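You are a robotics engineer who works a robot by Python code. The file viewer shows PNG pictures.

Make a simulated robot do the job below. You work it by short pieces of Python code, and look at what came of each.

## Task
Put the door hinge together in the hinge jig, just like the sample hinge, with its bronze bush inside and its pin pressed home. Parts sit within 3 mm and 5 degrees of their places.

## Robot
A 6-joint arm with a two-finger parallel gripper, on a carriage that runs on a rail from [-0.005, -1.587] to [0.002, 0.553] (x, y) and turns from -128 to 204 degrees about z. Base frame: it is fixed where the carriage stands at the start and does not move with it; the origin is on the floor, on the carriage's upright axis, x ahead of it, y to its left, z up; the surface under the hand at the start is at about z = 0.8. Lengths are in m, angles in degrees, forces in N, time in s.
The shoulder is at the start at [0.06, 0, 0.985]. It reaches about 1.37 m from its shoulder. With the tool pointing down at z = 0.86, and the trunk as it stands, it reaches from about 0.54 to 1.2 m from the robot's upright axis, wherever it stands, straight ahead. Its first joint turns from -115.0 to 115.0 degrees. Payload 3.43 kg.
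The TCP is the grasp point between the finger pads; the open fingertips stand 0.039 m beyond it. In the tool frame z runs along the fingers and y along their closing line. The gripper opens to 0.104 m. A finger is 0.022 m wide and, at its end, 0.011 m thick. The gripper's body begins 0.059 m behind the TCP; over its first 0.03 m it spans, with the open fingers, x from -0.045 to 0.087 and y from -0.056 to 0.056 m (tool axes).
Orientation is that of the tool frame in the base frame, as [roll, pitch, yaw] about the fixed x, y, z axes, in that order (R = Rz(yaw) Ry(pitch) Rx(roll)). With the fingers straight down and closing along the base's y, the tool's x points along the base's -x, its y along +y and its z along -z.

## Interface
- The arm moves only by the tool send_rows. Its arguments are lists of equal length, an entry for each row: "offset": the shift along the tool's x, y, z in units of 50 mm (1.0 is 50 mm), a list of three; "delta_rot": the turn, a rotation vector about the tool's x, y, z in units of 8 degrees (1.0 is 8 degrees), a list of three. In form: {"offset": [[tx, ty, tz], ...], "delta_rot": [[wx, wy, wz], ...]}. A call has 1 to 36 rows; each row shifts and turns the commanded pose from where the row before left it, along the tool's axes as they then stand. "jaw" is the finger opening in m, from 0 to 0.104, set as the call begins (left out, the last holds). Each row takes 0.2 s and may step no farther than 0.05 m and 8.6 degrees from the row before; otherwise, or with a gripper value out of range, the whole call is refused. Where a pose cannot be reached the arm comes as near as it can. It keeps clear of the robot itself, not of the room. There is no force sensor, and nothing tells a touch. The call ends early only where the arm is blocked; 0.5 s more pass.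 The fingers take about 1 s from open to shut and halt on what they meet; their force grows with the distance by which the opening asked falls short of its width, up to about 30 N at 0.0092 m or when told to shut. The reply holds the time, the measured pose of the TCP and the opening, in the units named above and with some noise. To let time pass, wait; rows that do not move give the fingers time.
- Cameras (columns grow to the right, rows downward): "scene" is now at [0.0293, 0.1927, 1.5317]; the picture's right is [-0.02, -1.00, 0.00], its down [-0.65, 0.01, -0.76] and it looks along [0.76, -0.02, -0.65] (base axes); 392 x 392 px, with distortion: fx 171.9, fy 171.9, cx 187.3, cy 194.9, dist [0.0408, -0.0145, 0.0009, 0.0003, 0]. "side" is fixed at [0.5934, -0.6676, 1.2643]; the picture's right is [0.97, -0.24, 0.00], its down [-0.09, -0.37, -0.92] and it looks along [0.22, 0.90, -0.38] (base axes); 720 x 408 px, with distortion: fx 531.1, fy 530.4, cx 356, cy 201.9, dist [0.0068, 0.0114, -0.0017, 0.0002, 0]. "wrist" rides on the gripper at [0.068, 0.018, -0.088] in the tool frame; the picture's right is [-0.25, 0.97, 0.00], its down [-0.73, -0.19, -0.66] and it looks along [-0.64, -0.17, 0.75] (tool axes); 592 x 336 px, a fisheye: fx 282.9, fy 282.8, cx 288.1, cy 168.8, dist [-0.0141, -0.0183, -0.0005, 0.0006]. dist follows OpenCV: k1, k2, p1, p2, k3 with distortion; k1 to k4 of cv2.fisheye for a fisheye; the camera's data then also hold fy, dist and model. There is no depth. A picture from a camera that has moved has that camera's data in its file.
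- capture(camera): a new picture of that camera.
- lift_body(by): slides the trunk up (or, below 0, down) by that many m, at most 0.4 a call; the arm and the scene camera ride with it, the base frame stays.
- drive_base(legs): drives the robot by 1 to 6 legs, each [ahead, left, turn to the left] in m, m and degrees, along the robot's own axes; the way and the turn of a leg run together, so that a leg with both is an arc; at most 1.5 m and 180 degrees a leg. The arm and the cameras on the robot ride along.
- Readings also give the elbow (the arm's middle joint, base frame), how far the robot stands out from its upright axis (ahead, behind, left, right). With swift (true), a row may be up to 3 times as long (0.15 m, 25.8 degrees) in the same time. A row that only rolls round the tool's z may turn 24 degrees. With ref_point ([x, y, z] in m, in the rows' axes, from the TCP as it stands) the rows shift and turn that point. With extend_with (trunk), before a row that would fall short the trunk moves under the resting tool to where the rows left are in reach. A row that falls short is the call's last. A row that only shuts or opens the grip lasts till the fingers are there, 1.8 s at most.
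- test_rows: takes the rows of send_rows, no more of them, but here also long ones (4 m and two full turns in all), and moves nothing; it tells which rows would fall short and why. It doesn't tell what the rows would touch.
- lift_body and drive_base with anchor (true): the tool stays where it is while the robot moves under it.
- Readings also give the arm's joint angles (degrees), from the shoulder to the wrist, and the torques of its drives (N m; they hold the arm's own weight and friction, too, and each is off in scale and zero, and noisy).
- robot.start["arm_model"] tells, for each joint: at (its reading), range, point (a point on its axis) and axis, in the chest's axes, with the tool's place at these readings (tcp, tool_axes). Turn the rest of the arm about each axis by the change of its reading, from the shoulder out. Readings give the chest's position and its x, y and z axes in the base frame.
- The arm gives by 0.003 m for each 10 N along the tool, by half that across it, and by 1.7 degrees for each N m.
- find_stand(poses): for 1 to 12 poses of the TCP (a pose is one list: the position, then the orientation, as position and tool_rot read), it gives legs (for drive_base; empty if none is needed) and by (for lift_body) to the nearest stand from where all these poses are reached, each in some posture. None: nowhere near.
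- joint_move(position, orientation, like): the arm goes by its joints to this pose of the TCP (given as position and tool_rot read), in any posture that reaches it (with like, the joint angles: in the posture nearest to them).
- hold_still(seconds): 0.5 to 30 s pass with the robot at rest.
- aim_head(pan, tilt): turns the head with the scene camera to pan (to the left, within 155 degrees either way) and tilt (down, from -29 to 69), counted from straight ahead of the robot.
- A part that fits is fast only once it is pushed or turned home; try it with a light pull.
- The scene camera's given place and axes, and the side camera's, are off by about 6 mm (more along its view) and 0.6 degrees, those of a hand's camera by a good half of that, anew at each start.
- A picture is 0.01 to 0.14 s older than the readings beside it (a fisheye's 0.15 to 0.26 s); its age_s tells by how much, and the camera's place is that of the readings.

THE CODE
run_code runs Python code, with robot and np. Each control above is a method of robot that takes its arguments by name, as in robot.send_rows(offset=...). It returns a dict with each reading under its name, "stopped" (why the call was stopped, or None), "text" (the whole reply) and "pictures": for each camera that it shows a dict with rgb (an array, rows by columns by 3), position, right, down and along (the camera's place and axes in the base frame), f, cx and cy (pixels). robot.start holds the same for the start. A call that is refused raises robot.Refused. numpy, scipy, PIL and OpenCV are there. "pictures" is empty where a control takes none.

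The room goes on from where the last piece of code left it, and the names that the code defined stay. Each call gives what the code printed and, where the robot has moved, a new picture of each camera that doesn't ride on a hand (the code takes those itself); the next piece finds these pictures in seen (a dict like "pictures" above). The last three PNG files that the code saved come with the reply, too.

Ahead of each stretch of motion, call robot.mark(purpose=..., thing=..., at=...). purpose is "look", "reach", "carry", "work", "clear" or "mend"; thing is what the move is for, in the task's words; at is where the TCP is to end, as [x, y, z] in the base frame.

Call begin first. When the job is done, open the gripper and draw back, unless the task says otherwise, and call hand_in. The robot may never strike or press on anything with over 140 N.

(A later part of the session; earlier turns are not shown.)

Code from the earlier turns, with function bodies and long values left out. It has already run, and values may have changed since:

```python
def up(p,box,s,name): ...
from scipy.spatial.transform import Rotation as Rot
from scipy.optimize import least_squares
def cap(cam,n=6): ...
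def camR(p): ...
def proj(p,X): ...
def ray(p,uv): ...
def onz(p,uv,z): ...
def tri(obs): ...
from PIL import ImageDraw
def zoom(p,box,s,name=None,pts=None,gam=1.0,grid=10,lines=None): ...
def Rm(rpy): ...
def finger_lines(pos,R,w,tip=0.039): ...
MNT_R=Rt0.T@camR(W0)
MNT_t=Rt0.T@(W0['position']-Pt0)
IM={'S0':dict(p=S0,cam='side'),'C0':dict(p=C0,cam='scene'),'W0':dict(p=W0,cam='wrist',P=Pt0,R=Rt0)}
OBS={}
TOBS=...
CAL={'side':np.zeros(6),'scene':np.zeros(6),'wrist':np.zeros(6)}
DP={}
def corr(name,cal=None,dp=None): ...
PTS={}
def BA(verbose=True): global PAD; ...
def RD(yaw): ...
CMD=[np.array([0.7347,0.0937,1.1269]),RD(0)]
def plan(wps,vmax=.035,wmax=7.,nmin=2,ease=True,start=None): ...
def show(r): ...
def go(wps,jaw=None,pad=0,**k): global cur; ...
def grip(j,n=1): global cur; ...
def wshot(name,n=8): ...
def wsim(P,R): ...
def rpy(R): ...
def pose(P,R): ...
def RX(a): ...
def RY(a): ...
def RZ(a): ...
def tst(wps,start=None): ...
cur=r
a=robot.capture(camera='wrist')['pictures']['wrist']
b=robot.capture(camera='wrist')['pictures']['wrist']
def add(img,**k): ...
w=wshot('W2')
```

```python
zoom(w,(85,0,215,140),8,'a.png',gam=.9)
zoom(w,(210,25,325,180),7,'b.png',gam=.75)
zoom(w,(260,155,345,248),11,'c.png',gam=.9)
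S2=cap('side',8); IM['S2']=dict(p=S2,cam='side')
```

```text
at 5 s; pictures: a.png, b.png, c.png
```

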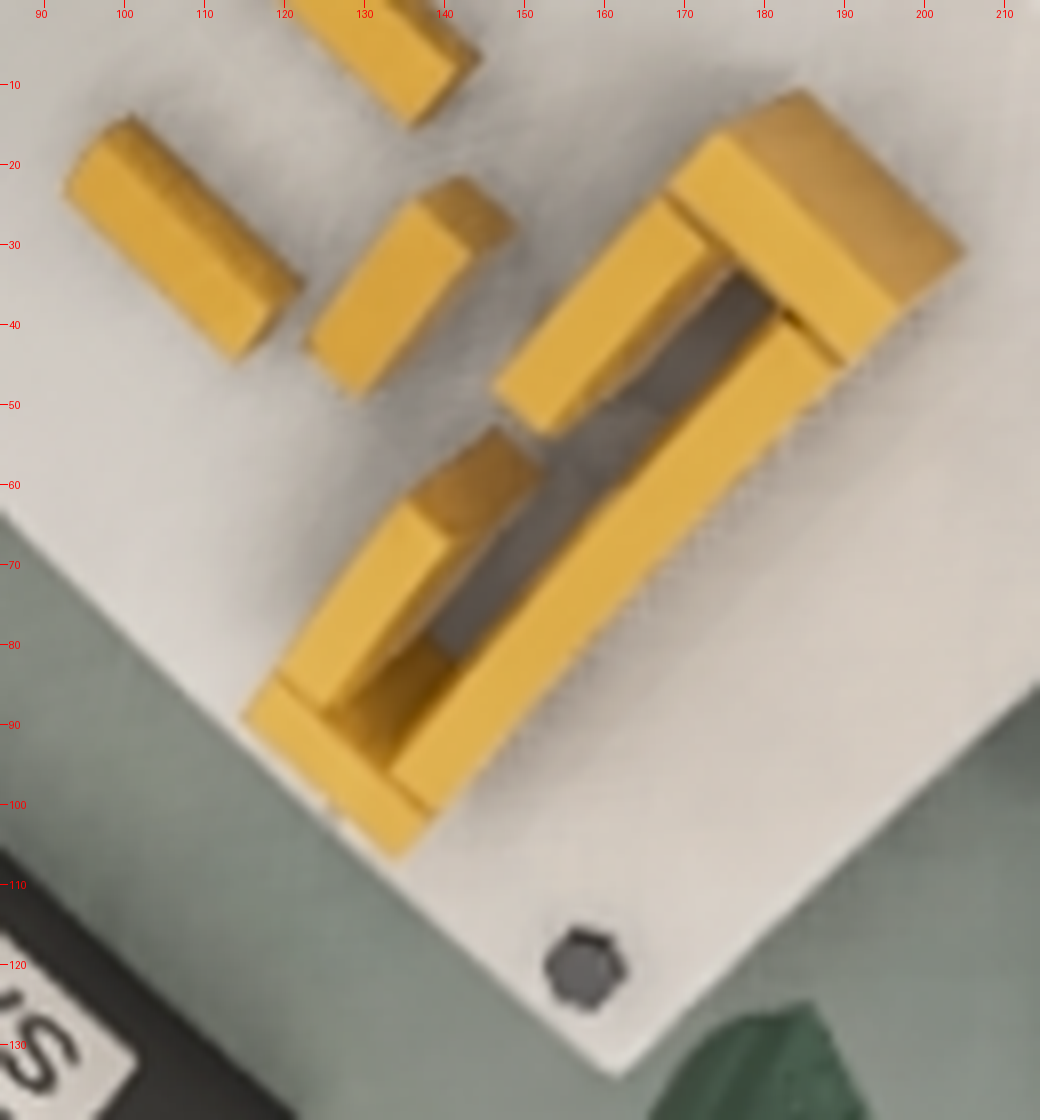

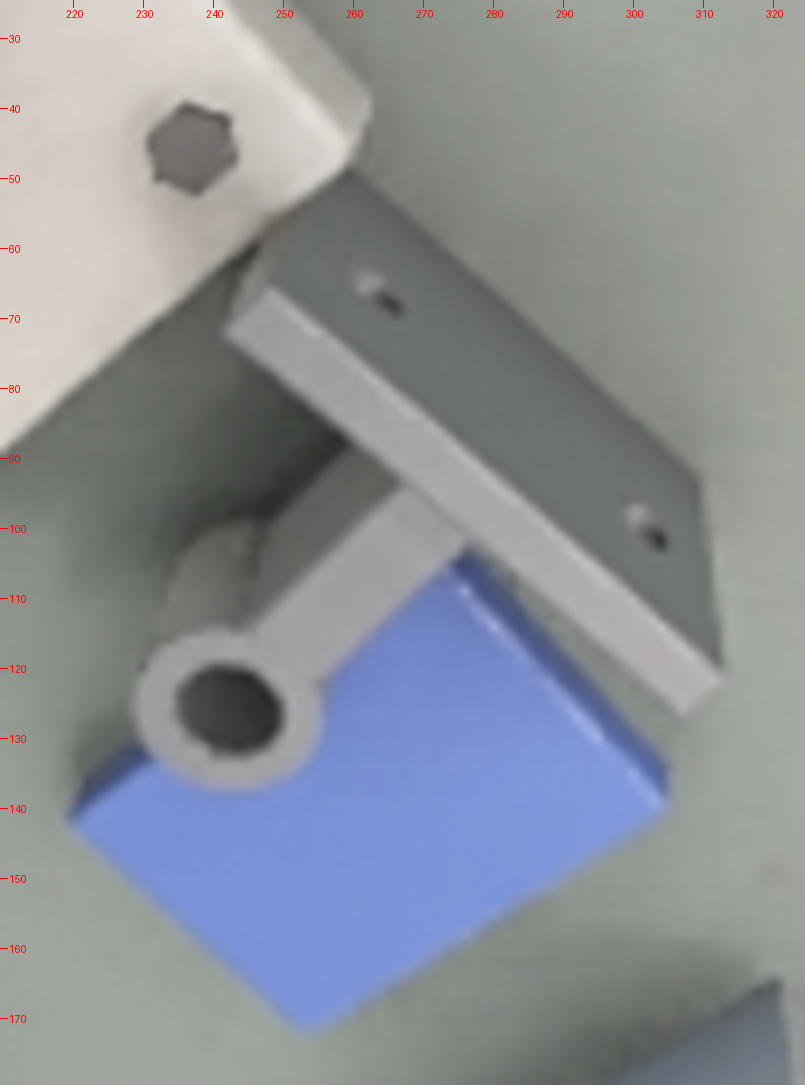

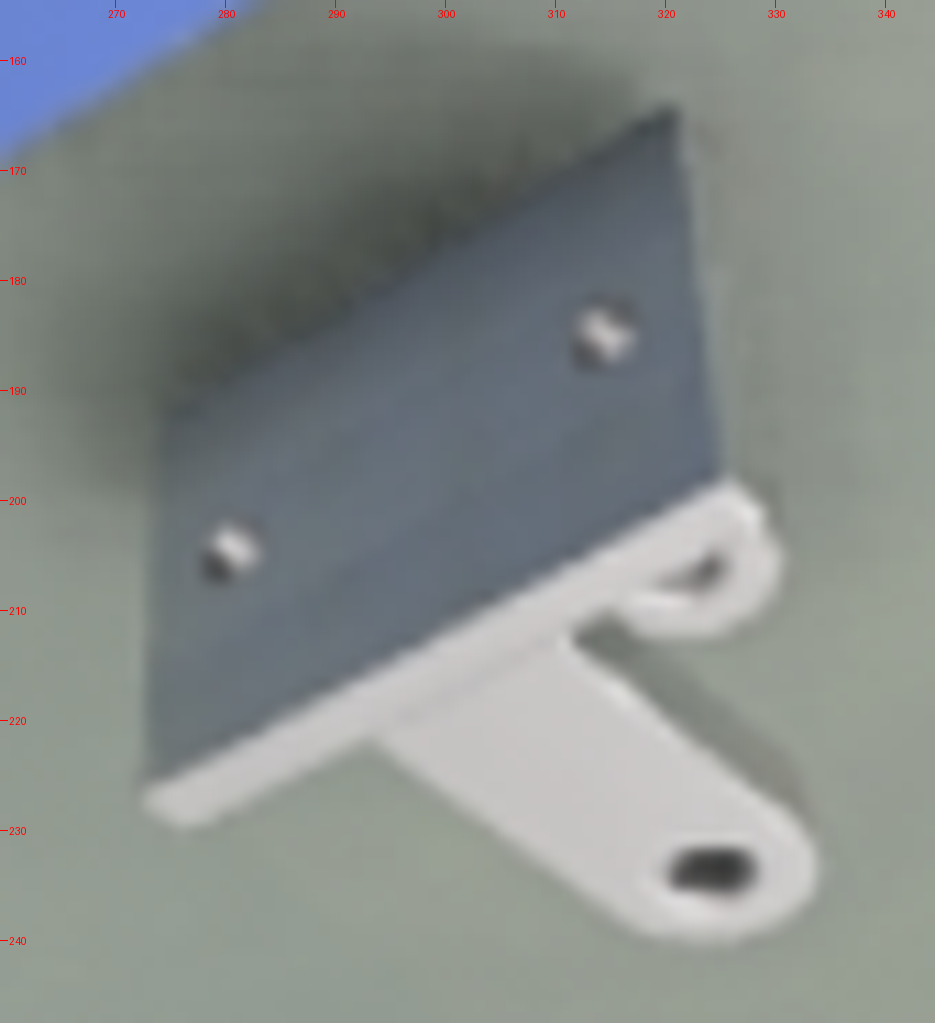

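```python
add('W2',pk_fl=(174.5,15.7),pk_bl=(197.3,37.8),pk_fr=(114.3,89),pk_br=(134,107.3),bolt_mp=(236.7,45.8),bolt_pp=(157.3,120.7),jig_pp=(161.3,134.5),jig_mp=(259.3,47.5),barrel_top=(242.2,126),D_top_m=(248.3,65.5),D_top_p=(312.8,121.7),D_top_m_in=(241.3,72),D_top_p_in=(307.3,127),D_bot_p=(309.3,93),L_top1=(325.3,198),L_top2=(272.3,227),L_hole1=(314.3,185),L_hole2=(280.5,204.7),lug_hole=(324,234),block3=(253.3,172.7),block2=(305,139.7),block4=(218.7,142))
add('W1',D_top_m_in=(312.7,100),D_top_p_in=(364,83),D_bot_p=(354,64),block3=(386,124.7),block2=(382.5,83.5),block4=(352.5,131.2))
add('W0',D_top_m_in=(439.7,79),D_bot_p=(460.7,51),block3=(478,109.5),block4=(453,113.3))
import inspect
src=inspect.getsource(BA) if False else None
SP=[.0007]*3+[np.radians(.15)]*3
code=BA.__code__
BA.__code__=code.replace(co_consts=tuple((.0007 if c==.0003 else .15 if c==.06 else c) if isinstance(c,float) else c for c in code.co_consts))
rc=[c for c in code.co_consts if hasattr(c,'co_name') and c.co_name=='res'][0]
rc2=rc.replace(co_consts=tuple((.0007 if c==.0003 else .15 if c==.06 else c) if isinstance(c,float) else c for c in rc.co_consts))
BA.__code__=code.replace(co_consts=tuple(rc2 if c is rc else c for c in code.co_consts))
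BA()
print({k:((v[:3]*1e3).round(1),np.degrees(v[3:]).round(2)) for k,v in DP.items()})
w=corr('W2')
for n,uv,z in[('in1',(173,30),.855),('in2',(182.5,39.5),.855),('in3',(124.7,88.7),.855),('in4',(133,96),.855),('slot1',(145.7,48.5),.855),('slot1b',(153,54.5),.855),('slot2',(135,61.7),.855),('slot2b',(141,67),.855),('pk bot',(184.3,10.3),.8295),('pk bot',(205.5,31),.8295),
 ('stop',(136,24.7),.843),('stop',(144,31.3),.843),('stop',(122.3,43),.843),('stop',(129.3,49.5),.843),('stop b',(142,21),.8295),('stop b',(149,28),.8295),
 ('rail2',(92.3,23),.8355),('rail2',(113.7,45),.8355),('rail2',(119,38),.8355),('rail2 b',(122.5,35),.8295),('rail2 b',(100.7,13.5),.8295),('rail1',(136.3,15.8),.8355),('rail1 b',(145,6.5),.8295),
 ('bore',(234.5,125),.845),('bore',(250,127),.845),('od',(228.5,125),.845),('od',(255.7,127),.845),('web',(245,114.5),.845),('web',(254.5,122.5),.845),('web',(267,94),.845),
 ('lug',(293,222),.859),('lug',(311.5,212.7),.859),('Lin',(276.7,230),.859),('lugtip',(331,238),.859),('Lbot',(321,164),.80)]:
    print(n,onz(w,uv,z).round(4))
```

```text
S0 rms 0.23 []
  known S0 [-0.1 -0.6]
  known S0 [-0.5 -0.3]
  known S0 [0.2 0.2]
C0 rms 0.15 []
  known C0 [-0.6  0.1]
W0 rms 0.25 [('peg', [0.1, 0.9])]
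W1 rms 0.32 [('blue2', [0.2, 1.1]), ('pk_bl', [-1.3, 0.1])]
W2 rms 0.2 []
side [-1.  -3.5 -2.2] [-0.16  0.54  0.02] sd [2.  2.1 4.1] [0.14 0.13 0.16]
scene [-0.2 -2.5  5.6] [0.3  0.22 0.06] sd [4.1 4.2 5.2] [0.23 0.22 0.25]
wrist [ 0.3 -3.6  1.2] [ 0.33  0.14 -0.42] sd [0.4 0.6 0.9] [0.14 0.15 0.09]
pad [ 0.0106 -0.0299  0.0384  0.0005]
bolt_mp [0.841  0.275  0.8325] [0.9 0.8 1.5]
bolt_mm [0.8405 0.0547 0.8325] [1.  1.  1.5]
bolt_pm [0.9605 0.0542 0.8325] [1.4 1.2 1.5]
bush_top [0.7704 0.0088 0.8312] [1.  1.1 1.5]
barrel_top [0.8873 0.335  0.8456] [1.2 1.  1.8]
lug_hole [0.9103 0.5098 0.8599] [1.9 3.1 2.5]
L_top1 [0.8715 0.452  0.8617] [1.6 2.6 2.5]
L_top2 [0.9524 0.4578 0.8598] [2.1 2.5 2.4]
L_hole1 [0.8863 0.455  0.8297] [1.7 2.5 2.6]
L_hole2 [0.9409 0.4577 0.8294] [2.  2.5 2.6]
D_top_p [0.8273 0.3654 0.8592] [1.  1.1 1.7]
D_top_m [0.8362 0.2906 0.8606] [1.  0.8 1.7]
peg [ 0.8997 -0.0893  0.8197] [1.5 1.6 1.8]
blue1 [ 0.871  -0.061   0.8052] [1.3 1.4 1.7]
blue2 [ 0.9295 -0.0622  0.8064] [1.5 1.5 1.8]
samp_pin [1.1    0.1784 0.9283] [2.  1.2 1.7]
samp_L1 [1.0593 0.1256 0.9205] [1.8 1.1 1.5]
samp_L2 [1.1412 0.1247 0.9204] [2.2 1.3 1.7]
samp_box1 [1.0536 0.1009 0.8582] [1.8 1.3 1.8]
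samp_box2 [1.0537 0.258  0.8583] [1.9 1.2 1.9]
samp_box_b [1.0525 0.0998 0.8018] [1.9 1.3 2. ]
jig_mm [0.8258 0.0403 0.8287] [1.  1.  1.5]
jig_pm [0.9748 0.0401 0.8288] [1.5 1.2 1.5]
jig_mp [0.8276 0.29   0.8287] [0.9 0.8 1.5]
pk_fl [0.8526 0.2184 0.8558] [1.  0.8 1.5]
pk_fr [0.949  0.2171 0.8557] [1.4 0.9 1.6]
pk_bl [0.8523 0.2463 0.8566] [1.  0.8 1.6]
pk_br [0.9491 0.2455 0.8563] [1.4 0.9 1.7]
holder [ 0.8997 -0.1509  0.8394] [1.5 1.8 1.7]
blue3 [ 0.8705 -0.1794  0.8057] [1.4 1.8 1.8]
jig_pp [0.9741 0.2889 0.8309] [4.6 1.1 5.4]
bolt_pp [0.9604 0.2745 0.8336] [4.7 1.  5.8]
D_top_m_in [0.8449 0.2916 0.8596] [1.2 0.8 2.3]
D_top_p_in [0.834  0.3663 0.8608] [1.2 1.3 2.5]
D_bot_p [0.8274 0.3656 0.8001] [1.2 1.3 2.7]
block3 [0.9426 0.4059 0.8117] [2.3 1.8 3.2]
block2 [0.8624 0.4045 0.8128] [1.6 1.7 3.2]
block4 [0.9402 0.345  0.8152] [2.3 1.4 3.2]
{'W0': (array([-0.3,  0.2,  0.2]), array([-0.03, -0.03, -0.02])), 'W1': (array([0.8, 0. , 0. ]), array([ 0.07,  0.05, -0.02])), 'W2': (array([-0.7,  0.1,  0.1]), array([-0.  , -0.01,  0.1 ]))}
in1 [0.8628 0.226  0.855 ]
in2 [0.8629 0.2378 0.855 ]
in3 [0.9406 0.2261 0.855 ]
in4 [0.9403 0.2374 0.855 ]
slot1 [0.8929 0.2182 0.855 ]
slot1b [0.8922 0.2271 0.855 ]
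slot2 [0.9103 0.218  0.855 ]
slot2b [0.9099 0.2258 0.855 ]
pk bot [0.8535 0.2177 0.8295]
pk bot [0.8532 0.2459 0.8295]
stop [0.8894 0.1936 0.843 ]
stop [0.8886 0.2042 0.843 ]
stop [0.9131 0.1936 0.843 ]
stop [0.9129 0.2037 0.843 ]
stop b [0.8897 0.1928 0.8295]
stop b [0.8899 0.2033 0.8295]
rail2 [0.9257 0.1487 0.8355]
rail2 [0.9266 0.185  0.8355]
rail2 [0.9166 0.1854 0.8355]
rail2 b [0.9152 0.185  0.8295]
rail2 b [0.915  0.1487 0.8295]
rail1 [0.8868 0.1861 0.8355]
rail1 b [0.877  0.1854 0.8295]
bore [0.8927 0.3298 0.845 ]
bore [0.8825 0.341  0.845 ]
od [0.8973 0.326  0.845 ]
od [0.8782 0.3445 0.845 ]
web [0.8768 0.3278 0.845 ]
web [0.8757 0.34   0.845 ]
web [0.8469 0.3246 0.845 ]
lug [0.9271 0.4661 0.859 ]
lug [0.8994 0.4656 0.859 ]
Lin [0.9533 0.4666 0.859 ]
lugtip [0.9089 0.5246 0.859 ]
Lbot [0.8731 0.4545 0.8   ]
at 5 s; pictures: none, as the robot has not moved
```

```python
open('fit.py','w').write(r'''
from scipy.ndimage import map_coordinates, gaussian_filter
from scipy.spatial import cKDTree
def box(x0,x1,y0,y1,z0,z1): return ('box',np.array([x0,y0,z0]),np.array([x1,y1,z1]))
def geo(b,q):
    if b=='jig':
        a,bb,t,te,h,s=[q['j_'+k] for k in('a','b','t','te','h','s')]
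        return [box(-q['j_w'],q['j_w'],q['j_y0'],q['j_y1'],-q['j_th'],0),
          box(-a-te,-a,-bb-t,bb+t,0,h),box(a,a+te,-bb-t,bb+t,0,h),box(-a,a,bb,bb+t,0,h),box(-a,-s,-bb-t,-bb,0,h),box(s,a,-bb-t,-bb,0,h),
          box(-q['st_w'],q['st_w'],q['st_y0'],q['st_y1'],0,q['st_h']),
          box(-q['r_o'],-q['r_i'],q['r_y0'],q['r_y1'],0,q['r_h']),box(q['r_i'],q['r_o'],q['r_y0'],q['r_y1'],0,q['r_h'])]
    if b=='D':   # origin: bottom centre of plate, barrel toward -y
        return [box(-q['d_w'],q['d_w'],-q['d_t'],q['d_t'],0,q['d_h']),box(-q['d_wt'],q['d_wt'],-q['d_L']+.008,-q['d_t'],q['d_z0'],q['d_z1']),
          ('cyl',0,-q['d_L'],q['d_R'],q['d_z0'],q['d_z1']),('ring',0,-q['d_L'],q['d_r'],q['d_z1'])]
    if b=='L':   # origin: on the hole axis at the bottom, plate toward -y
        L,t,R=q['l_L'],q['l_t'],q['l_R']
        return [box(-q['l_w'],q['l_w'],-L-t,-L+t,0,q['l_h']),box(-R,R,-L+t,0,q['l_z0'],q['l_z1']),box(-R,R,-L+t,0,q['l_z2'],q['l_z3']),
          ('cyl',0,0,R,q['l_z0'],q['l_z1']),('cyl',0,0,R,q['l_z2'],q['l_z3']),('ring',0,0,q['l_r'],q['l_z3']),('ring',0,0,q['l_r'],q['l_z1'])]
    if b=='B':   # origin: centre of the top face
        return [('cyl',0,0,q['b_R'],-q['b_f'],0),('cyl',0,0,q['b_o'],-q['b_h'],-q['b_f']),('ring',0,0,q['b_r'],0)]
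    if b=='P':   # origin: centre of the head's top
        return [('cyl',0,0,q['p_R'],-q['p_f'],0),('cyl',0,0,q['p_o'],-q['p_h'],-q['p_f'])]
    if b=='H':
        return [box(-q['h_w'],q['h_w'],q['h_y0'],q['h_y1'],0,q['h_t']),('cyl',0,0,q['h_R'],q['h_t'],q['h_h']),('ring',0,0,q['h_r'],q['h_h'])]
    if b=='K':
        return [box(-q['k_w'],q['k_w'],-q['k_l'],q['k_l'],0,q['k_h'])]
PK=('x','y','z','rx','ry','rz')
def setpose(n,t,R=None,yaw=0):
    e=[0,0,np.radians(yaw)] if R is None else [0,0,0]
    BASE[n]=np.eye(3) if R is None else np.array(R)
    for k,v in zip(PK,list(t)+list(e)): PAR[n+'.'+k]=float(v)
def getpose(n,q=None):
    q=PAR if q is None else q
    v=[q[n+'.'+k] for k in PK]
    return np.array(v[:3]),Rot.from_rotvec([v[3],v[4],0]).as_matrix()@RZ(np.degrees(v[5]))@BASE[n]
def toolp(img,q=None):
    q=PAR if q is None else q; I=IM[img]; tn=I.get('tn',img)
    d=np.array([q.get(tn+'.'+k,0) for k in PK]); J=IM[tn]
    return J['P']+d[:3],Rot.from_rotvec(d[3:]).as_matrix()@J['R']
def camq(img,q=None):
    q=PAR if q is None else q; I=IM[img]; p=dict(I['p']); d=np.array([q[I['cam']+'.'+k] for k in PK])
    if I['cam']=='wrist':
        P,R=toolp(img,q); Rc=R@MNT_R; t=P+R@MNT_t
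    else: Rc=camR(p); t=p['position']
    p['position']=t+Rc@d[:3]; Rc=Rc@Rot.from_rotvec(d[3:]).as_matrix(); p['right'],p['down'],p['along']=Rc.T
    return p
def wpose(img,pn,q=None):
    t,R=getpose(pn,q)
    if pn.startswith('T'):
        P,Rt=toolp(img,q); return P+Rt@t,Rt@R
    return t,R
def samples(prims,c,ns):
    X=[];T=[];own=[]; j=0
    def N(l):
        nonlocal j
        if j>=len(ns): ns.append(max(2,int(l/ns[0])))
        j+=1; return ns[j-1]
    j=1
    for i,p in enumerate(prims):
        if p[0]=='box':
            lo,hi=p[1],p[2]
            for ax in range(3):
                n=N(hi[ax]-lo[ax]); u=lo[ax]+(np.arange(n)+.5)/n*(hi[ax]-lo[ax]); a,b=[k for k in range(3) if k!=ax]
                for va in(lo[a],hi[a]):
                    for vb in(lo[b],hi[b]):
                        x=np.zeros((n,3)); x[:,ax]=u; x[:,a]=va; x[:,b]=vb; X.append(x); t=np.zeros((n,3)); t[:,ax]=1; T.append(t); own+=[i]*n
        else:
            cx,cy,r=p[1:4]; n=N(2*np.pi*r*1.5); a=np.arange(n)/n*2*np.pi
            for z in p[4:]:
                X.append(np.c_[cx+r*np.cos(a),cy+r*np.sin(a),np.full(n,z)]); T.append(np.c_[-np.sin(a),np.cos(a),0*a]); own+=[i]*n
            if p[0]=='cyl':
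                n=N(p[5]-p[4]); z=p[4]+(np.arange(n)+.5)/n*(p[5]-p[4]); d=np.hypot(c[0]-cx,c[1]-cy); a0=np.arctan2(c[1]-cy,c[0]-cx); da=np.arccos(min(1,r/d))
                for s in(-1,1):
                    X.append(np.c_[np.full(n,cx+r*np.cos(a0+s*da)),np.full(n,cy+r*np.sin(a0+s*da)),z]); T.append(np.tile([0,0,1.],(n,1))); own+=[i]*n
    return np.vstack(X),np.vstack(T),np.array(own)
def hit(p,c,X,e):
    D=X-c
    with np.errstate(all='ignore'):
        if p[0]=='box':
            a=(p[1]+e-c)/D; b=(p[2]-e-c)/D; t0=np.minimum(a,b).max(1); t1=np.maximum(a,b).min(1)
        elif p[0]=='cyl':
            o=c[:2]-[p[1],p[2]]; A=(D[:,:2]**2).sum(1); B=D[:,:2]@o; C=o@o-(p[3]-e)**2; ds=B*B-A*C; sq=np.sqrt(np.maximum(ds,0))
            a=(p[4]+e-c[2])/D[:,2]; b=(p[5]-e-c[2])/D[:,2]
            t0=np.maximum((-B-sq)/A,np.minimum(a,b)); t1=np.where(ds>0,np.minimum((-B+sq)/A,np.maximum(a,b)),-1)
        else: return np.zeros(len(X),bool)
    return (t0<t1)&(t0<1)&(t1>0)
def inside(p,X,e=0):
    if p[0]=='box': return ((X>p[1]-e)&(X<p[2]+e)).all(1)
    if p[0]=='cyl': return (np.hypot(X[:,0]-p[1],X[:,1]-p[2])<p[3]+e)&(X[:,2]>p[4]-e)&(X[:,2]<p[5]+e)
    return np.zeros(len(X),bool)
def hand(w):
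    return [box(-.0115,.0115,w/2,w/2+.012,-.06,.0395),box(-.0115,.0115,-w/2-.012,-w/2,-.06,.0395),box(-.0125,.0125,w/2+.003,w/2+.02,-.06,.014),box(-.0125,.0125,-w/2-.02,-w/2-.003,-.06,.014),box(-.045,.027,-.058,.058,-.2,-.056)]
def visible(img):
    I=IM[img]; cam=camq(img); out=[]; occ=[]
    for b,pn in I['bodies']:
        t,R=wpose(img,pn); occ+=[(p,t,R,.00015) for p in geo(b,PAR)]
    if 'P' in I or 'tn' in I:
        t,R=toolp(img); occ+=[(p,t,R,-.0004 if I['cam']=='wrist' else -.002) for p in hand(IM[I.get('tn',img)]['w'])]
    for b,pn in I['bodies']:
        t,R=wpose(img,pn); pr=geo(b,PAR); c=R.T@(cam['position']-t)
        ns=[np.linalg.norm(c)/cam['f']*2.]; X,T,own=samples(pr,c,ns); Xw=X@R.T+t; ok=np.ones(len(X),bool)
        for p,tt,RR,e in occ: ok&=~hit(p,RR.T@(cam['position']-tt),(Xw-tt)@RR,e)
        # drop seams: keep only points where the solid round the edge fills 1/4 or 3/4 (or silhouettes)
        U=np.cross(T,[0,0,1.]); vert=np.linalg.norm(U,axis=1)<.5; U[vert]=[1,0,0]; V=np.cross(T,U); cnt=0
        for su in(-1,1):
            for sv in(-1,1):
                Y=X+2e-4*(su*U+sv*V); cnt=cnt+np.any([inside(p,Y) for p in pr],0)
        kind=np.array([pr[i][0] for i in own]); ok&=(cnt==1)|(cnt==3)|(kind=='ring')|((kind=='cyl')&vert&(cnt<4))
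        uv=proj(cam,Xw); tg=proj(cam,Xw+1e-4*T@R.T)-uv; tg/=np.linalg.norm(tg,axis=1)[:,None]+1e-12
        H,W=cam['rgb'].shape[:2]; ok&=(uv[:,0]>4)&(uv[:,0]<W-5)&(uv[:,1]>4)&(uv[:,1]<H-5)&(((Xw-cam['position'])@cam['along'])>.01)
        if I['cam']=='wrist': ok&=np.hypot(uv[:,0]-cam['cx'],uv[:,1]-cam['cy'])<285
        i=np.where(ok)[0]; out.append(dict(img=img,b=b,pn=pn,ns=ns,i=i,uv=uv[i],tg=tg[i],own=own[i]))
    return out
def measure(img,rad=2.5,thr=5.,only=None):
    V=visible(img); I=IM[img]
    if 'f' not in I: I['f']=gaussian_filter(np.sqrt(I['p']['rgb'].astype(float)*255),(.4,.4,0))
    A=np.vstack([v['uv'] for v in V]); out=[]; tree=cKDTree(A)
    for v in V:
        if len(v['i'])==0 or v['pn'] in I.get('skip',()) or (only and v['pn'] not in only): continue
        uv,tg=v['uv'],v['tg']; n=np.c_[-tg[:,1],tg[:,0]]; s=np.arange(-rad-.75,rad+.76,.25)
        G=0
        for dt in(-.8,0,.8):
            Q=uv[:,None]+s[None,:,None]*n[:,None]+dt*tg[:,None]
            G=G+np.stack([map_coordinates(I['f'][...,c],[Q[...,1],Q[...,0]],order=1) for c in range(3)],-1)/3
        g=np.linalg.norm(G[:,4:]-G[:,:-4],axis=2); ss=s[2:-2]
        pk=(g[:,1:-1]>=g[:,:-2])&(g[:,1:-1]>=g[:,2:]); sc=np.where(pk,g[:,1:-1]*np.exp(-.5*(ss[1:-1]/rad)**2),0); k=sc.argmax(1)+1; r=np.arange(len(k))
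        a,b,c=g[r,k-1],g[r,k],g[r,k+1]; d=ss[k]+.25*np.clip(.5*(a-c)/(a-2*b+c-1e-9),-.5,.5)
        ok=(sc.max(1)>thr)
        for j,nb in enumerate(tree.query_ball_point(uv,2.4)):
            if np.abs((A[nb]-uv[j])@n[j]).max()>1.0: ok[j]=False
        if ok.sum(): out.append(dict(v,i=v['i'][ok],n=n[ok],m=(uv+d[:,None]*n)[ok],w=np.clip(b[ok]/25,.25,1)))
    return out
def resid(M,q):
    r=[];cams={}
    for m in M:
        if m['img'] not in cams: cams[m['img']]=camq(m['img'],q)
        cam=cams[m['img']]; t,R=wpose(m['img'],m['pn'],q); X=samples(geo(m['b'],q),R.T@(cam['position']-t),m['ns'])[0][m['i']]
        r.append(((proj(cam,X@R.T+t)-m['m'])*m['n']).sum(1))
    return r
def padres(q,imgs):
    r=[]
    for (i,sx,sy,en,uv,w) in TOBS:
        P,R=toolp(i,q); r+=list((proj(camq(i,q),P+R@[sx*q['pad_x'],sy*(w/2+q['pad_y']),q['pad_z1'] if en else q['pad_z0']])[0]-uv)/.6)
    return r
def efit(imgs,free,rads=(2.5,1.8,1.3),only=None,extra=None,quiet=False,pads=False,thr=5.):
    free=[k for f in free for k in ([f] if f in PAR else [k for k in PAR if k.startswith(f)])]
    p0={k:PRI.get(k,(PAR[k],.005 if k.split('.')[-1] not in('rx','ry','rz') else .1)) for k in free}
    for rad in rads:
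        M=[m for i in imgs for m in measure(i,rad,thr,only)]; W=np.concatenate([m['w'] for m in M])/.6
        def f(x):
            q=dict(PAR); q.update(zip(free,x)); e=np.concatenate(resid(M,q)); e=np.sign(e)*np.sqrt(np.log1p((e/.6)**2))*.6
            return np.r_[e*W,[(q[k]-p0[k][0])/p0[k][1] for k in free],padres(q,imgs) if pads else [],extra(q) if extra else []]
        s=least_squares(f,[PAR[k] for k in free],x_scale=.001,diff_step=None,max_nfev=8); PAR.update(zip(free,map(float,s.x)))
    sd=np.sqrt(np.diag(np.linalg.inv(s.jac.T@s.jac)))
    print(' | '.join('%s/%s n%d %.2f'%(m['img'],m['pn'],len(e),np.median(abs(e))) for m,e in zip(M,resid(M,PAR))))
    if not quiet:
        print(', '.join(('%s %.2f(%.2f)'%((k,np.degrees(PAR[k]),np.degrees(d)) if k.split('.')[-1] in('rx','ry','rz') else (k,PAR[k]*1e3,d*1e3))) for k,d in zip(free,sd)))
def ov(img,box_,s,name,gam=.85):
    im=zoom(IM[img]['p'],box_,s,gam=gam); d=ImageDraw.Draw(im)
    for v in visible(img):
        for u in v['uv']:
            x,y=(u[0]-box_[0]+.5)*s,(u[1]-box_[1]+.5)*s; d.rectangle([x-.5,y-.5,x+.5,y+.5],fill=(255,0,0) if v['b']!='jig' else (0,0,255))
    im.save(name)
''')
PAR={};BASE={};PRI={}
exec(open('fit.py').read())
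mm=dict(j_w=74.5,j_y0=-191.5,j_y1=57.7,j_th=29,j_a=39,j_b=5.7,j_t=8.5,j_te=9.3,j_h=26.5,j_s=8.7,st_w=12,st_y0=-38.3,st_y1=-28,st_h=13,r_i=14.3,r_o=24.7,r_y0=-83,r_y1=-46.5,r_h=6,
 d_w=38,d_t=4,d_h=60,d_wt=6,d_L=52,d_R=13.2,d_r=7.5,d_z0=14,d_z1=45.5,l_w=40.5,l_t=4,l_L=51,l_h=60,l_R=13.8,l_r=5,l_z0=2,l_z1=12,l_z2=50,l_z3=60,
 b_R=11,b_f=2,b_o=6.2,b_h=31,b_r=4.7,k_w=39.5,k_l=30,k_h=13,pad_x=10.6,pad_y=.5,pad_z0=-29.9,pad_z1=38.4)
PAR.update({k:v/1e3 for k,v in mm.items()})
for c in CAL:
    for k,v,s_ in zip(PK,CAL[c],([.003,.003,.005]+[np.radians(.3)]*3) if c=='wrist' else ([.005,.005,.008]+[np.radians(.45)]*3)): PAR[c+'.'+k]=v; PRI[c+'.'+k]=(0,s_)
PRI.update(pad_x=(.011,.0005),pad_y=(0,.0004),pad_z1=(.039,.0007))
def reg(n,d=None,sp=.0007,sr=.15):
    for i,k in enumerate(PK): PAR[n+'.'+k]=0 if d is None else d[i]; PRI[n+'.'+k]=(0,sp if i<3 else np.radians(sr))
for n in('W0','W1','W2'): reg(n,DP[n]); IM[n]['w']=.1039
setpose('J',[.9012,.2318,.829],yaw=-.3); setpose('D0',[.8357,.3285,.80],yaw=97); setpose('L0',[.909,.510,.80],yaw=3); setpose('B0',[.7704,.0088,.8312]); setpose('K0',[.902,.3755,.80])
bod=[('jig','J'),('D','D0'),('L','L0'),('B','B0'),('K','K0')]
for n in('S0','W0','W1','W2'): IM[n]['bodies']=bod
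ov('W2',(80,0,350,250),4,'a.png'); ov('S0',(335,150,480,315),7,'b.png')
```

```text
at 5 s; pictures: a.png, b.png
```

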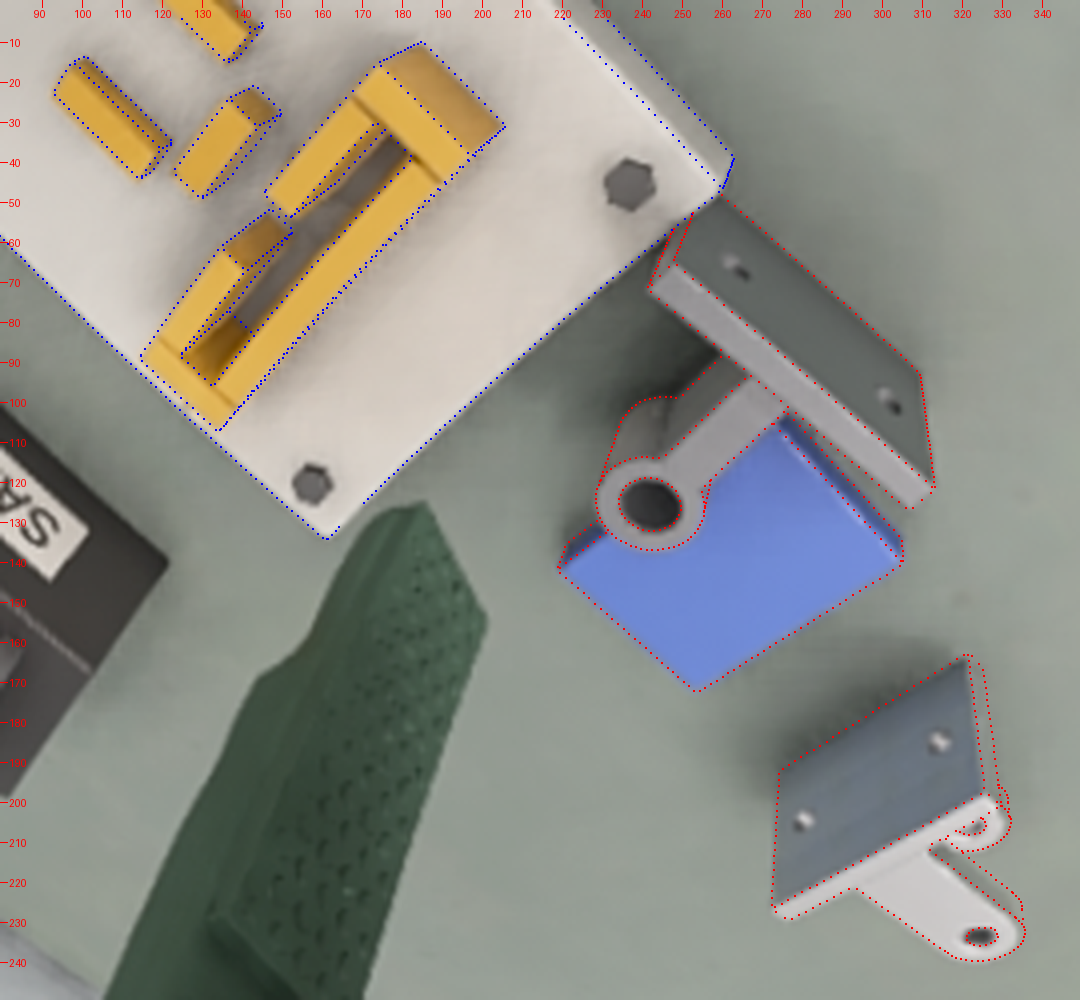

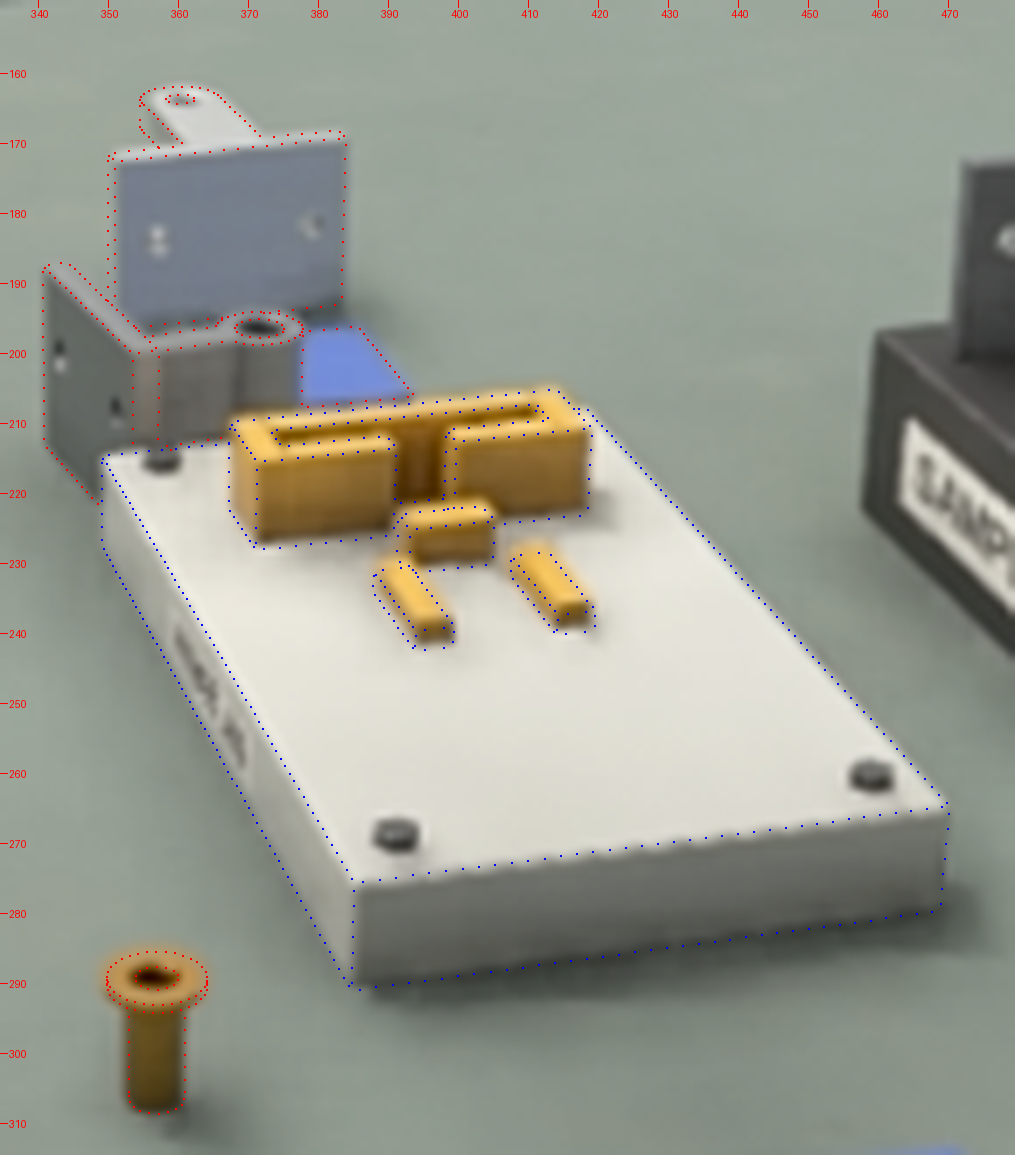

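```python
import time
def table(q):
    zt=q['J.z']-q['j_th']
    return [(q[k]-zt)/.0002 for k in('D0.z','L0.z','K0.z')]+[(q['B0.z']-q['b_h']-zt)/.0002]
t0=time.time()
DIMS=['j_','st_','r_','d_','l_','b_','k_','pad_']
def yawonly(n): return [n+'.x',n+'.y',n+'.z',n+'.rz']
efit(['S0','W0','W1','W2'],DIMS+['side.','wrist.','W0.','W1.','W2.']+yawonly('J')+['D0.']+yawonly('L0')+yawonly('K0')+['B0.x','B0.y','B0.z'],extra=table,pads=True,rads=(2,1.4))
print(time.time()-t0)
ov('W2',(80,0,350,250),4,'a.png')
```

```text
S0/J n355 0.10 | S0/D0 n53 0.12 | S0/L0 n40 0.20 | S0/B0 n49 0.14 | S0/K0 n20 0.18 | W0/J n364 0.19 | W0/D0 n134 0.13 | W0/L0 n110 0.14 | W0/B0 n85 0.20 | W0/K0 n30 0.18 | W1/J n526 0.21 | W1/D0 n160 0.16 | W1/L0 n10 0.17 | W1/B0 n61 0.12 | W1/K0 n75 0.18 | W2/J n622 0.13 | W2/D0 n265 0.16 | W2/L0 n200 0.15 | W2/K0 n111 0.09
j_w 74.94(0.24), j_y0 -192.23(0.58), j_y1 58.03(0.20), j_th 26.46(0.21), j_a 39.52(0.24), j_b 5.40(0.08), j_t 8.46(0.10), j_te 8.24(0.24), j_h 27.75(0.25), j_s 8.65(0.34), st_w 11.67(0.21), st_y0 -38.60(0.21), st_y1 -28.12(0.23), st_h 15.08(0.32), r_i 14.78(0.11), r_o 23.96(0.15), r_y0 -82.49(0.37), r_y1 -45.88(0.43), r_h 9.21(0.18), d_w 38.05(0.18), d_t 4.07(0.07), d_h 57.72(0.64), d_wt 6.23(0.11), d_L 51.64(0.29), d_R 12.90(0.11), d_r 7.07(0.11), d_z0 13.49(0.66), d_z1 45.44(0.46), l_w 40.09(0.27), l_t 4.11(0.18), l_L 49.64(0.55), l_h 58.22(0.55), l_R 13.34(0.15), l_r 4.42(0.38), l_z0 -1.85(1.80), l_z1 10.51(0.82), l_z2 48.30(1.04), l_z3 57.92(0.61), b_R 11.18(0.12), b_f 0.43(0.53), b_o 6.39(0.19), b_h 30.06(0.47), b_r 4.59(0.25), k_w 39.92(0.20), k_l 29.74(0.18), k_h 10.79(0.45), pad_x 10.59(0.13), pad_y 0.29(0.32), pad_z0 -29.25(0.78), pad_z1 38.84(0.66), side.x 3.35(2.24), side.y -2.80(1.88), side.z -3.79(3.05), side.rx -0.19(0.09), side.ry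 0.30(0.12), side.rz 0.17(0.12), wrist.x 0.27(0.29), wrist.y -3.74(0.52), wrist.z 1.93(0.93), wrist.rx 0.44(0.10), wrist.ry 0.13(0.12), wrist.rz -0.44(0.08), W0.x -0.18(0.54), W0.y 0.23(0.59), W0.z 0.32(0.54), W0.rx -0.09(0.09), W0.ry 0.06(0.10), W0.rz -0.08(0.09), W1.x 0.40(0.51), W1.y 0.23(0.56), W1.z -0.19(0.51), W1.rx 0.01(0.09), W1.ry 0.01(0.10), W1.rz -0.03(0.09), W2.x -0.29(0.51), W2.y -0.38(0.54), W2.z -0.14(0.52), W2.rx 0.03(0.10), W2.ry 0.15(0.10), W2.rz 0.15(0.09), J.x 901.23(0.85), J.y 231.52(0.57), J.z 826.73(1.28), J.rz -0.13(0.12), D0.x 835.36(0.74), D0.y 327.34(0.65), D0.z 800.17(1.34), D0.rx -0.88(0.31), D0.ry 0.49(0.27), D0.rz 97.30(0.18), L0.x 910.48(1.06), L0.y 508.91(1.37), L0.z 800.26(1.35), L0.rz 2.42(0.32), K0.x 901.74(0.91), K0.y 375.55(0.81), K0.z 800.21(1.35), K0.rz -0.07(0.28), B0.x 770.03(0.83), B0.y 8.22(0.84), B0.z 830.22(1.31)
39.181270599365234
at 5 s; pictures: a.png
```

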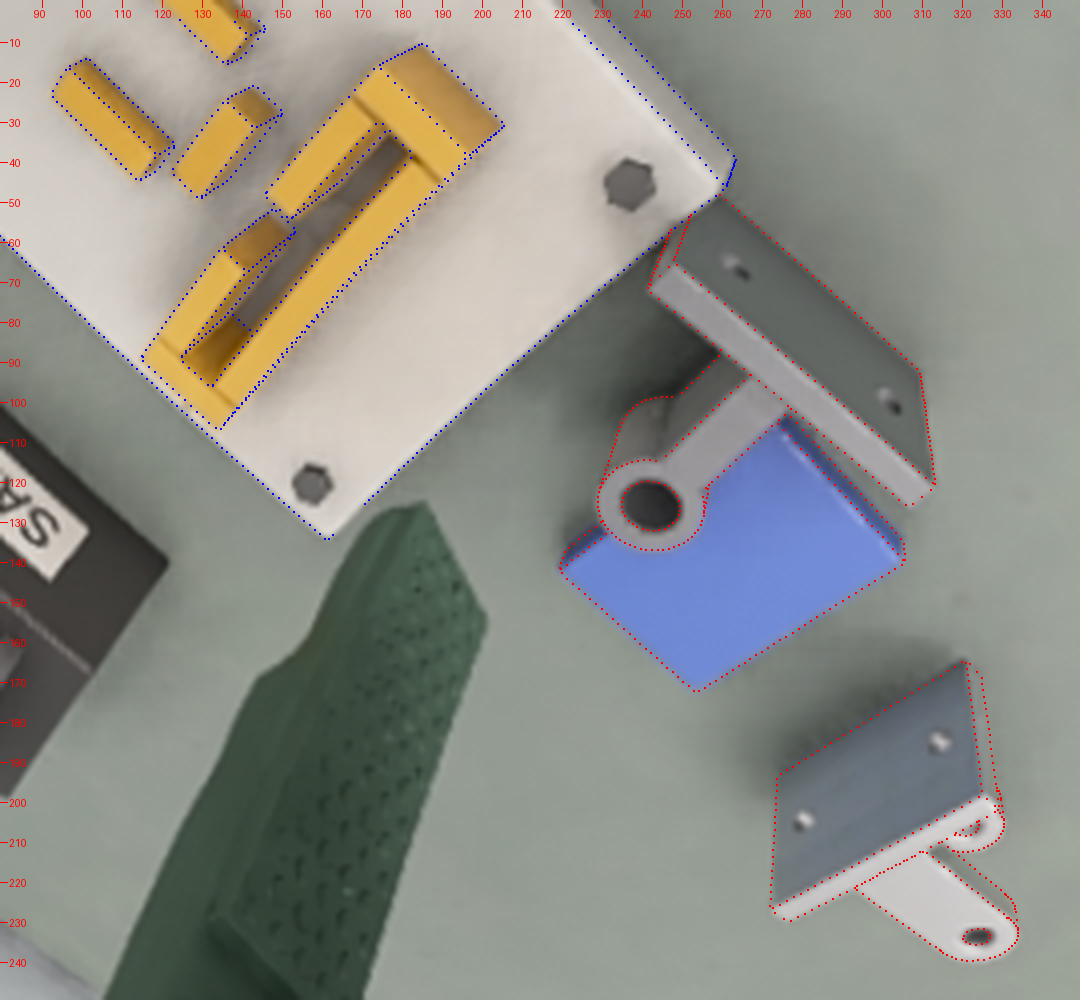

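```python
BIAS=np.array([-.0004,.0015,-.0005])
t,R=getpose('D0'); top=t+R@[0,0,.052]; print(top)
go([(np.r_[top[:2],.925]-BIAS,RD(97.3))],jaw=.04)
def shot(name,bodies,side=True,n=8):
    wshot(name,n); reg(name); IM[name]['bodies']=bodies; IM[name]['cmd']=(CMD[0].copy(),CMD[1].copy()); IM[name]['read']=cur
    if side:
        IM['S'+name[1:]]=dict(p=cap('side',n),cam='side',tn=name,bodies=bodies)
def toolrep(name):
    P,R=toolp(name); print(name,'tool fit',P.round(4),'minus cmd',((P-IM[name]['cmd'][0])*1e3).round(1),np.degrees(Rot.from_matrix(R@IM[name]['cmd'][1].T).as_rotvec()).round(2))
shot('W3',bod)
efit(['W3'],['W3.'],rads=(4,2.5,1.5)); toolrep('W3')
ov('W3',(0,0,592,336),2,'a.png')
```

```text
[0.83580808 0.32813256 0.85215868]
t 6.7 pos [0.8355, 0.3273, 0.9224] rot [179.8, -0.2, -82.9] w 0.0396 stopped None
  joints [-10.0, 40.1, 0.0, 103.8, -0.3, 36.3, -86.8] torq [-5.04, -55.79, 0.27, -8.8, 0.39, -0.36, 0.35]
  rows 7 err mm [-0.7  0.7 -3.1] deg [-0.22  0.17 -0.2 ]
W3 tool from cam [0.8379 0.3281 0.9263] vs cmd mm [1.7 1.4 0.8] [-0.26  0.1  -0.15]
W3/J n173 0.11 | W3/D0 n356 0.33 | W3/L0 n48 0.19 | W3/K0 n67 0.24
W3.x -1.24(0.09), W3.y -1.26(0.12), W3.z -1.36(0.14), W3.rx -0.03(0.06), W3.ry 0.15(0.06), W3.rz 0.09(0.04)
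W3 tool fit [0.8367 0.3268 0.9249] minus cmd [ 0.5  0.2 -0.6] [-0.3   0.25 -0.06]
at 7 s; pictures: scene, side, a.png
```

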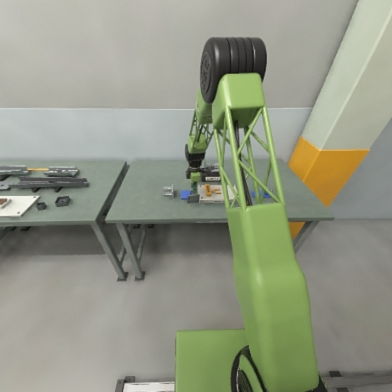

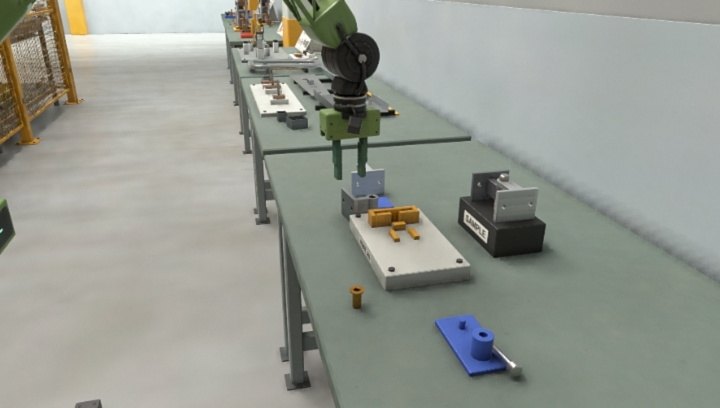

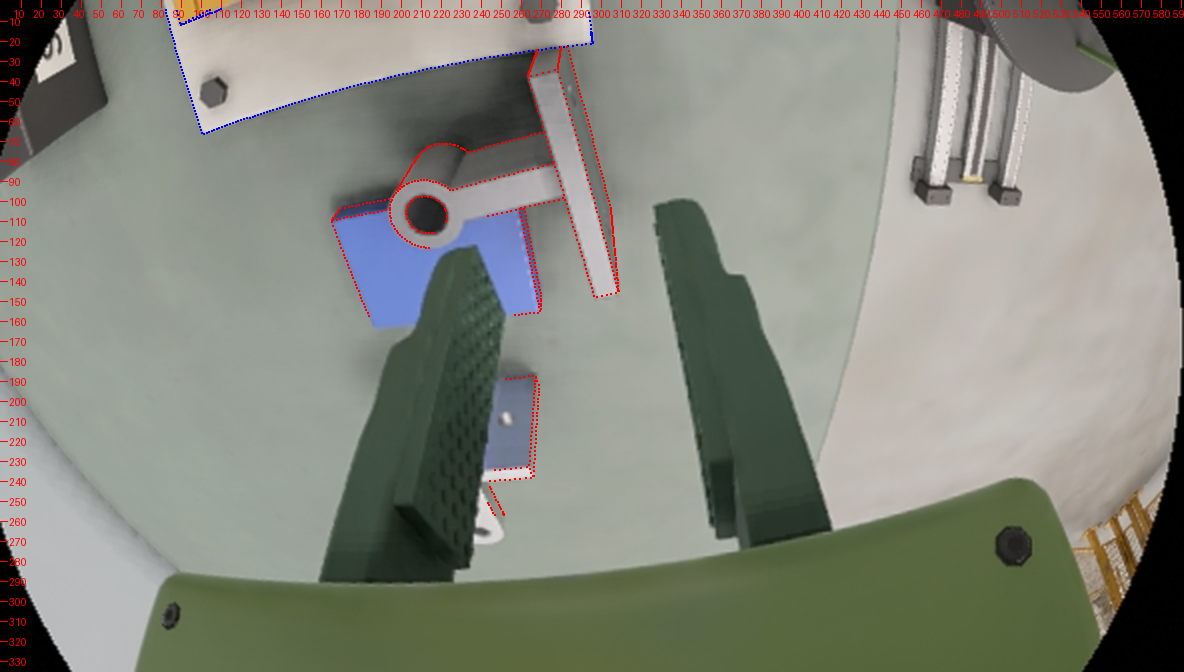

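```python
zoom(IM['W3']['p'],(185,90,385,295),5,'a.png',gam=.55)
def fl(img):
    P,R=toolp(img); return finger_lines(P,R,IM[IM[img].get('tn',img)]['w'])
zoom(camq('S3'),(325,130,395,225),11,'b.png',gam=.7,lines=fl('S3'))
```

```text
at 7 s; pictures: a.png, b.png
```

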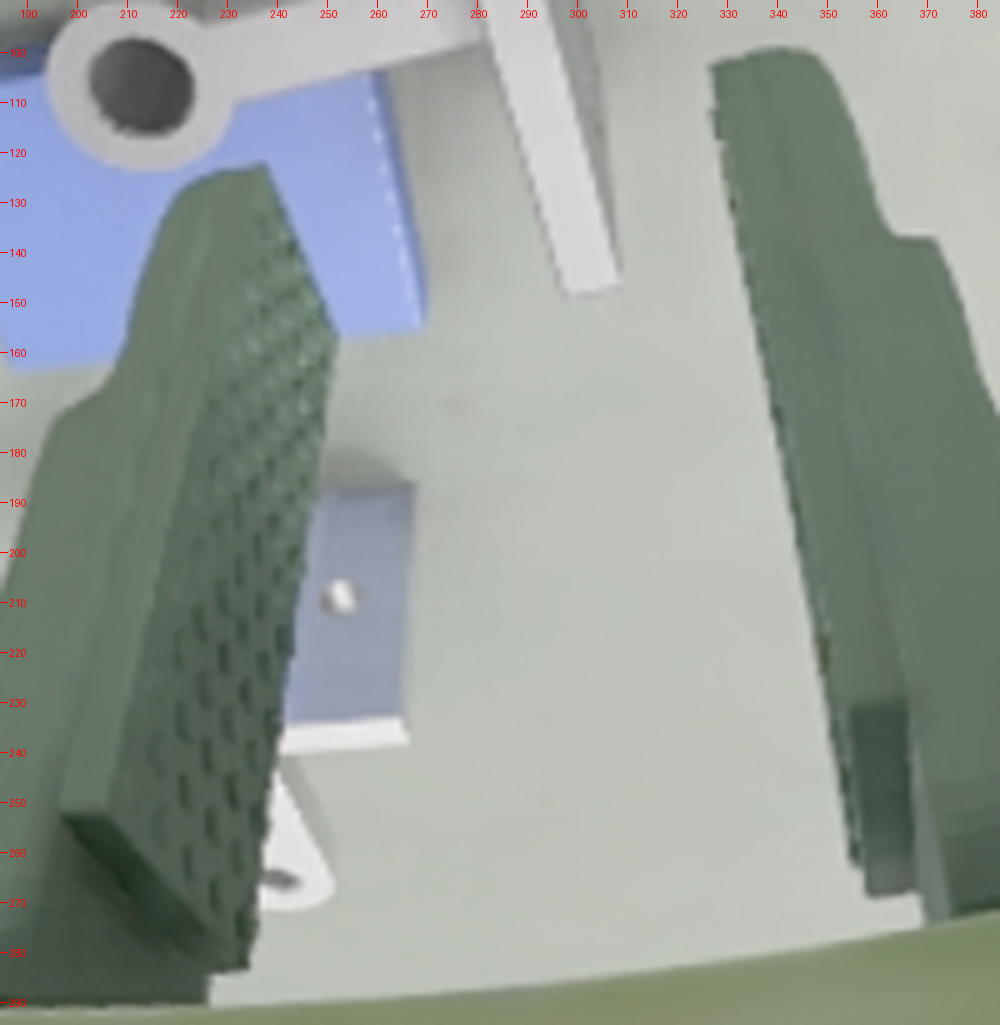

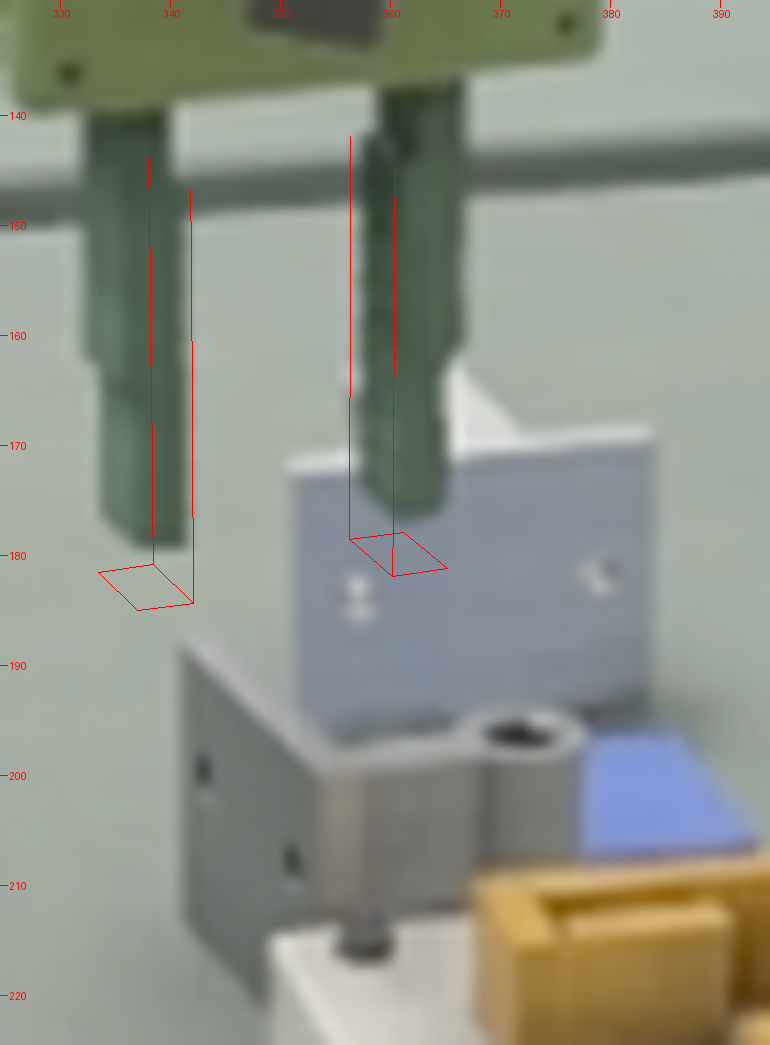

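```python
def tool_ray(img,uv):
    c=camq(img); P,R=toolp(img); return R.T@(c['position']-P),R.T@ray(c,uv)
def on_tool(img,uv,ax,val):
    o,d=tool_ray(img,uv); return o+d*(val-o[ax])/d[ax]
for uv,x in[((237.5,121.5),.0106),((252.3,157),-.0106),((205.5,251.7),.0106),((234.3,283.3),-.0106),((326,102.3),.0106),((354.5,230.5),.0106),((357.5,269),-.0106)]:
    print(uv,(on_tool('W3',uv,0,x)*1e3).round(1))
print((on_tool('S3',(341.3,179.5),0,.0106)*1e3).round(1),(on_tool('S3',(360.5,177),0,.0106)*1e3).round(1))
zoom(camq('S2'),(295,70,385,165),10,'b.png',gam=.7,lines=finger_lines(*toolp('W2'),.1039))
```

```text
(237.5, 121.5) [ 10.6 -20.7  27.6]
(252.3, 157) [-10.6 -20.5  27.3]
(205.5, 251.7) [ 10.6 -20.5 -41.4]
(234.3, 283.3) [-10.6 -20.6 -40.8]
(326, 102.3) [10.6 20.2 27.2]
(354.5, 230.5) [ 10.6  20.5 -41. ]
(357.5, 269) [-10.6  20.1 -40.8]
[10.6 21.4 28.5] [ 10.6 -20.5  28.6]
at 7 s; pictures: b.png
```

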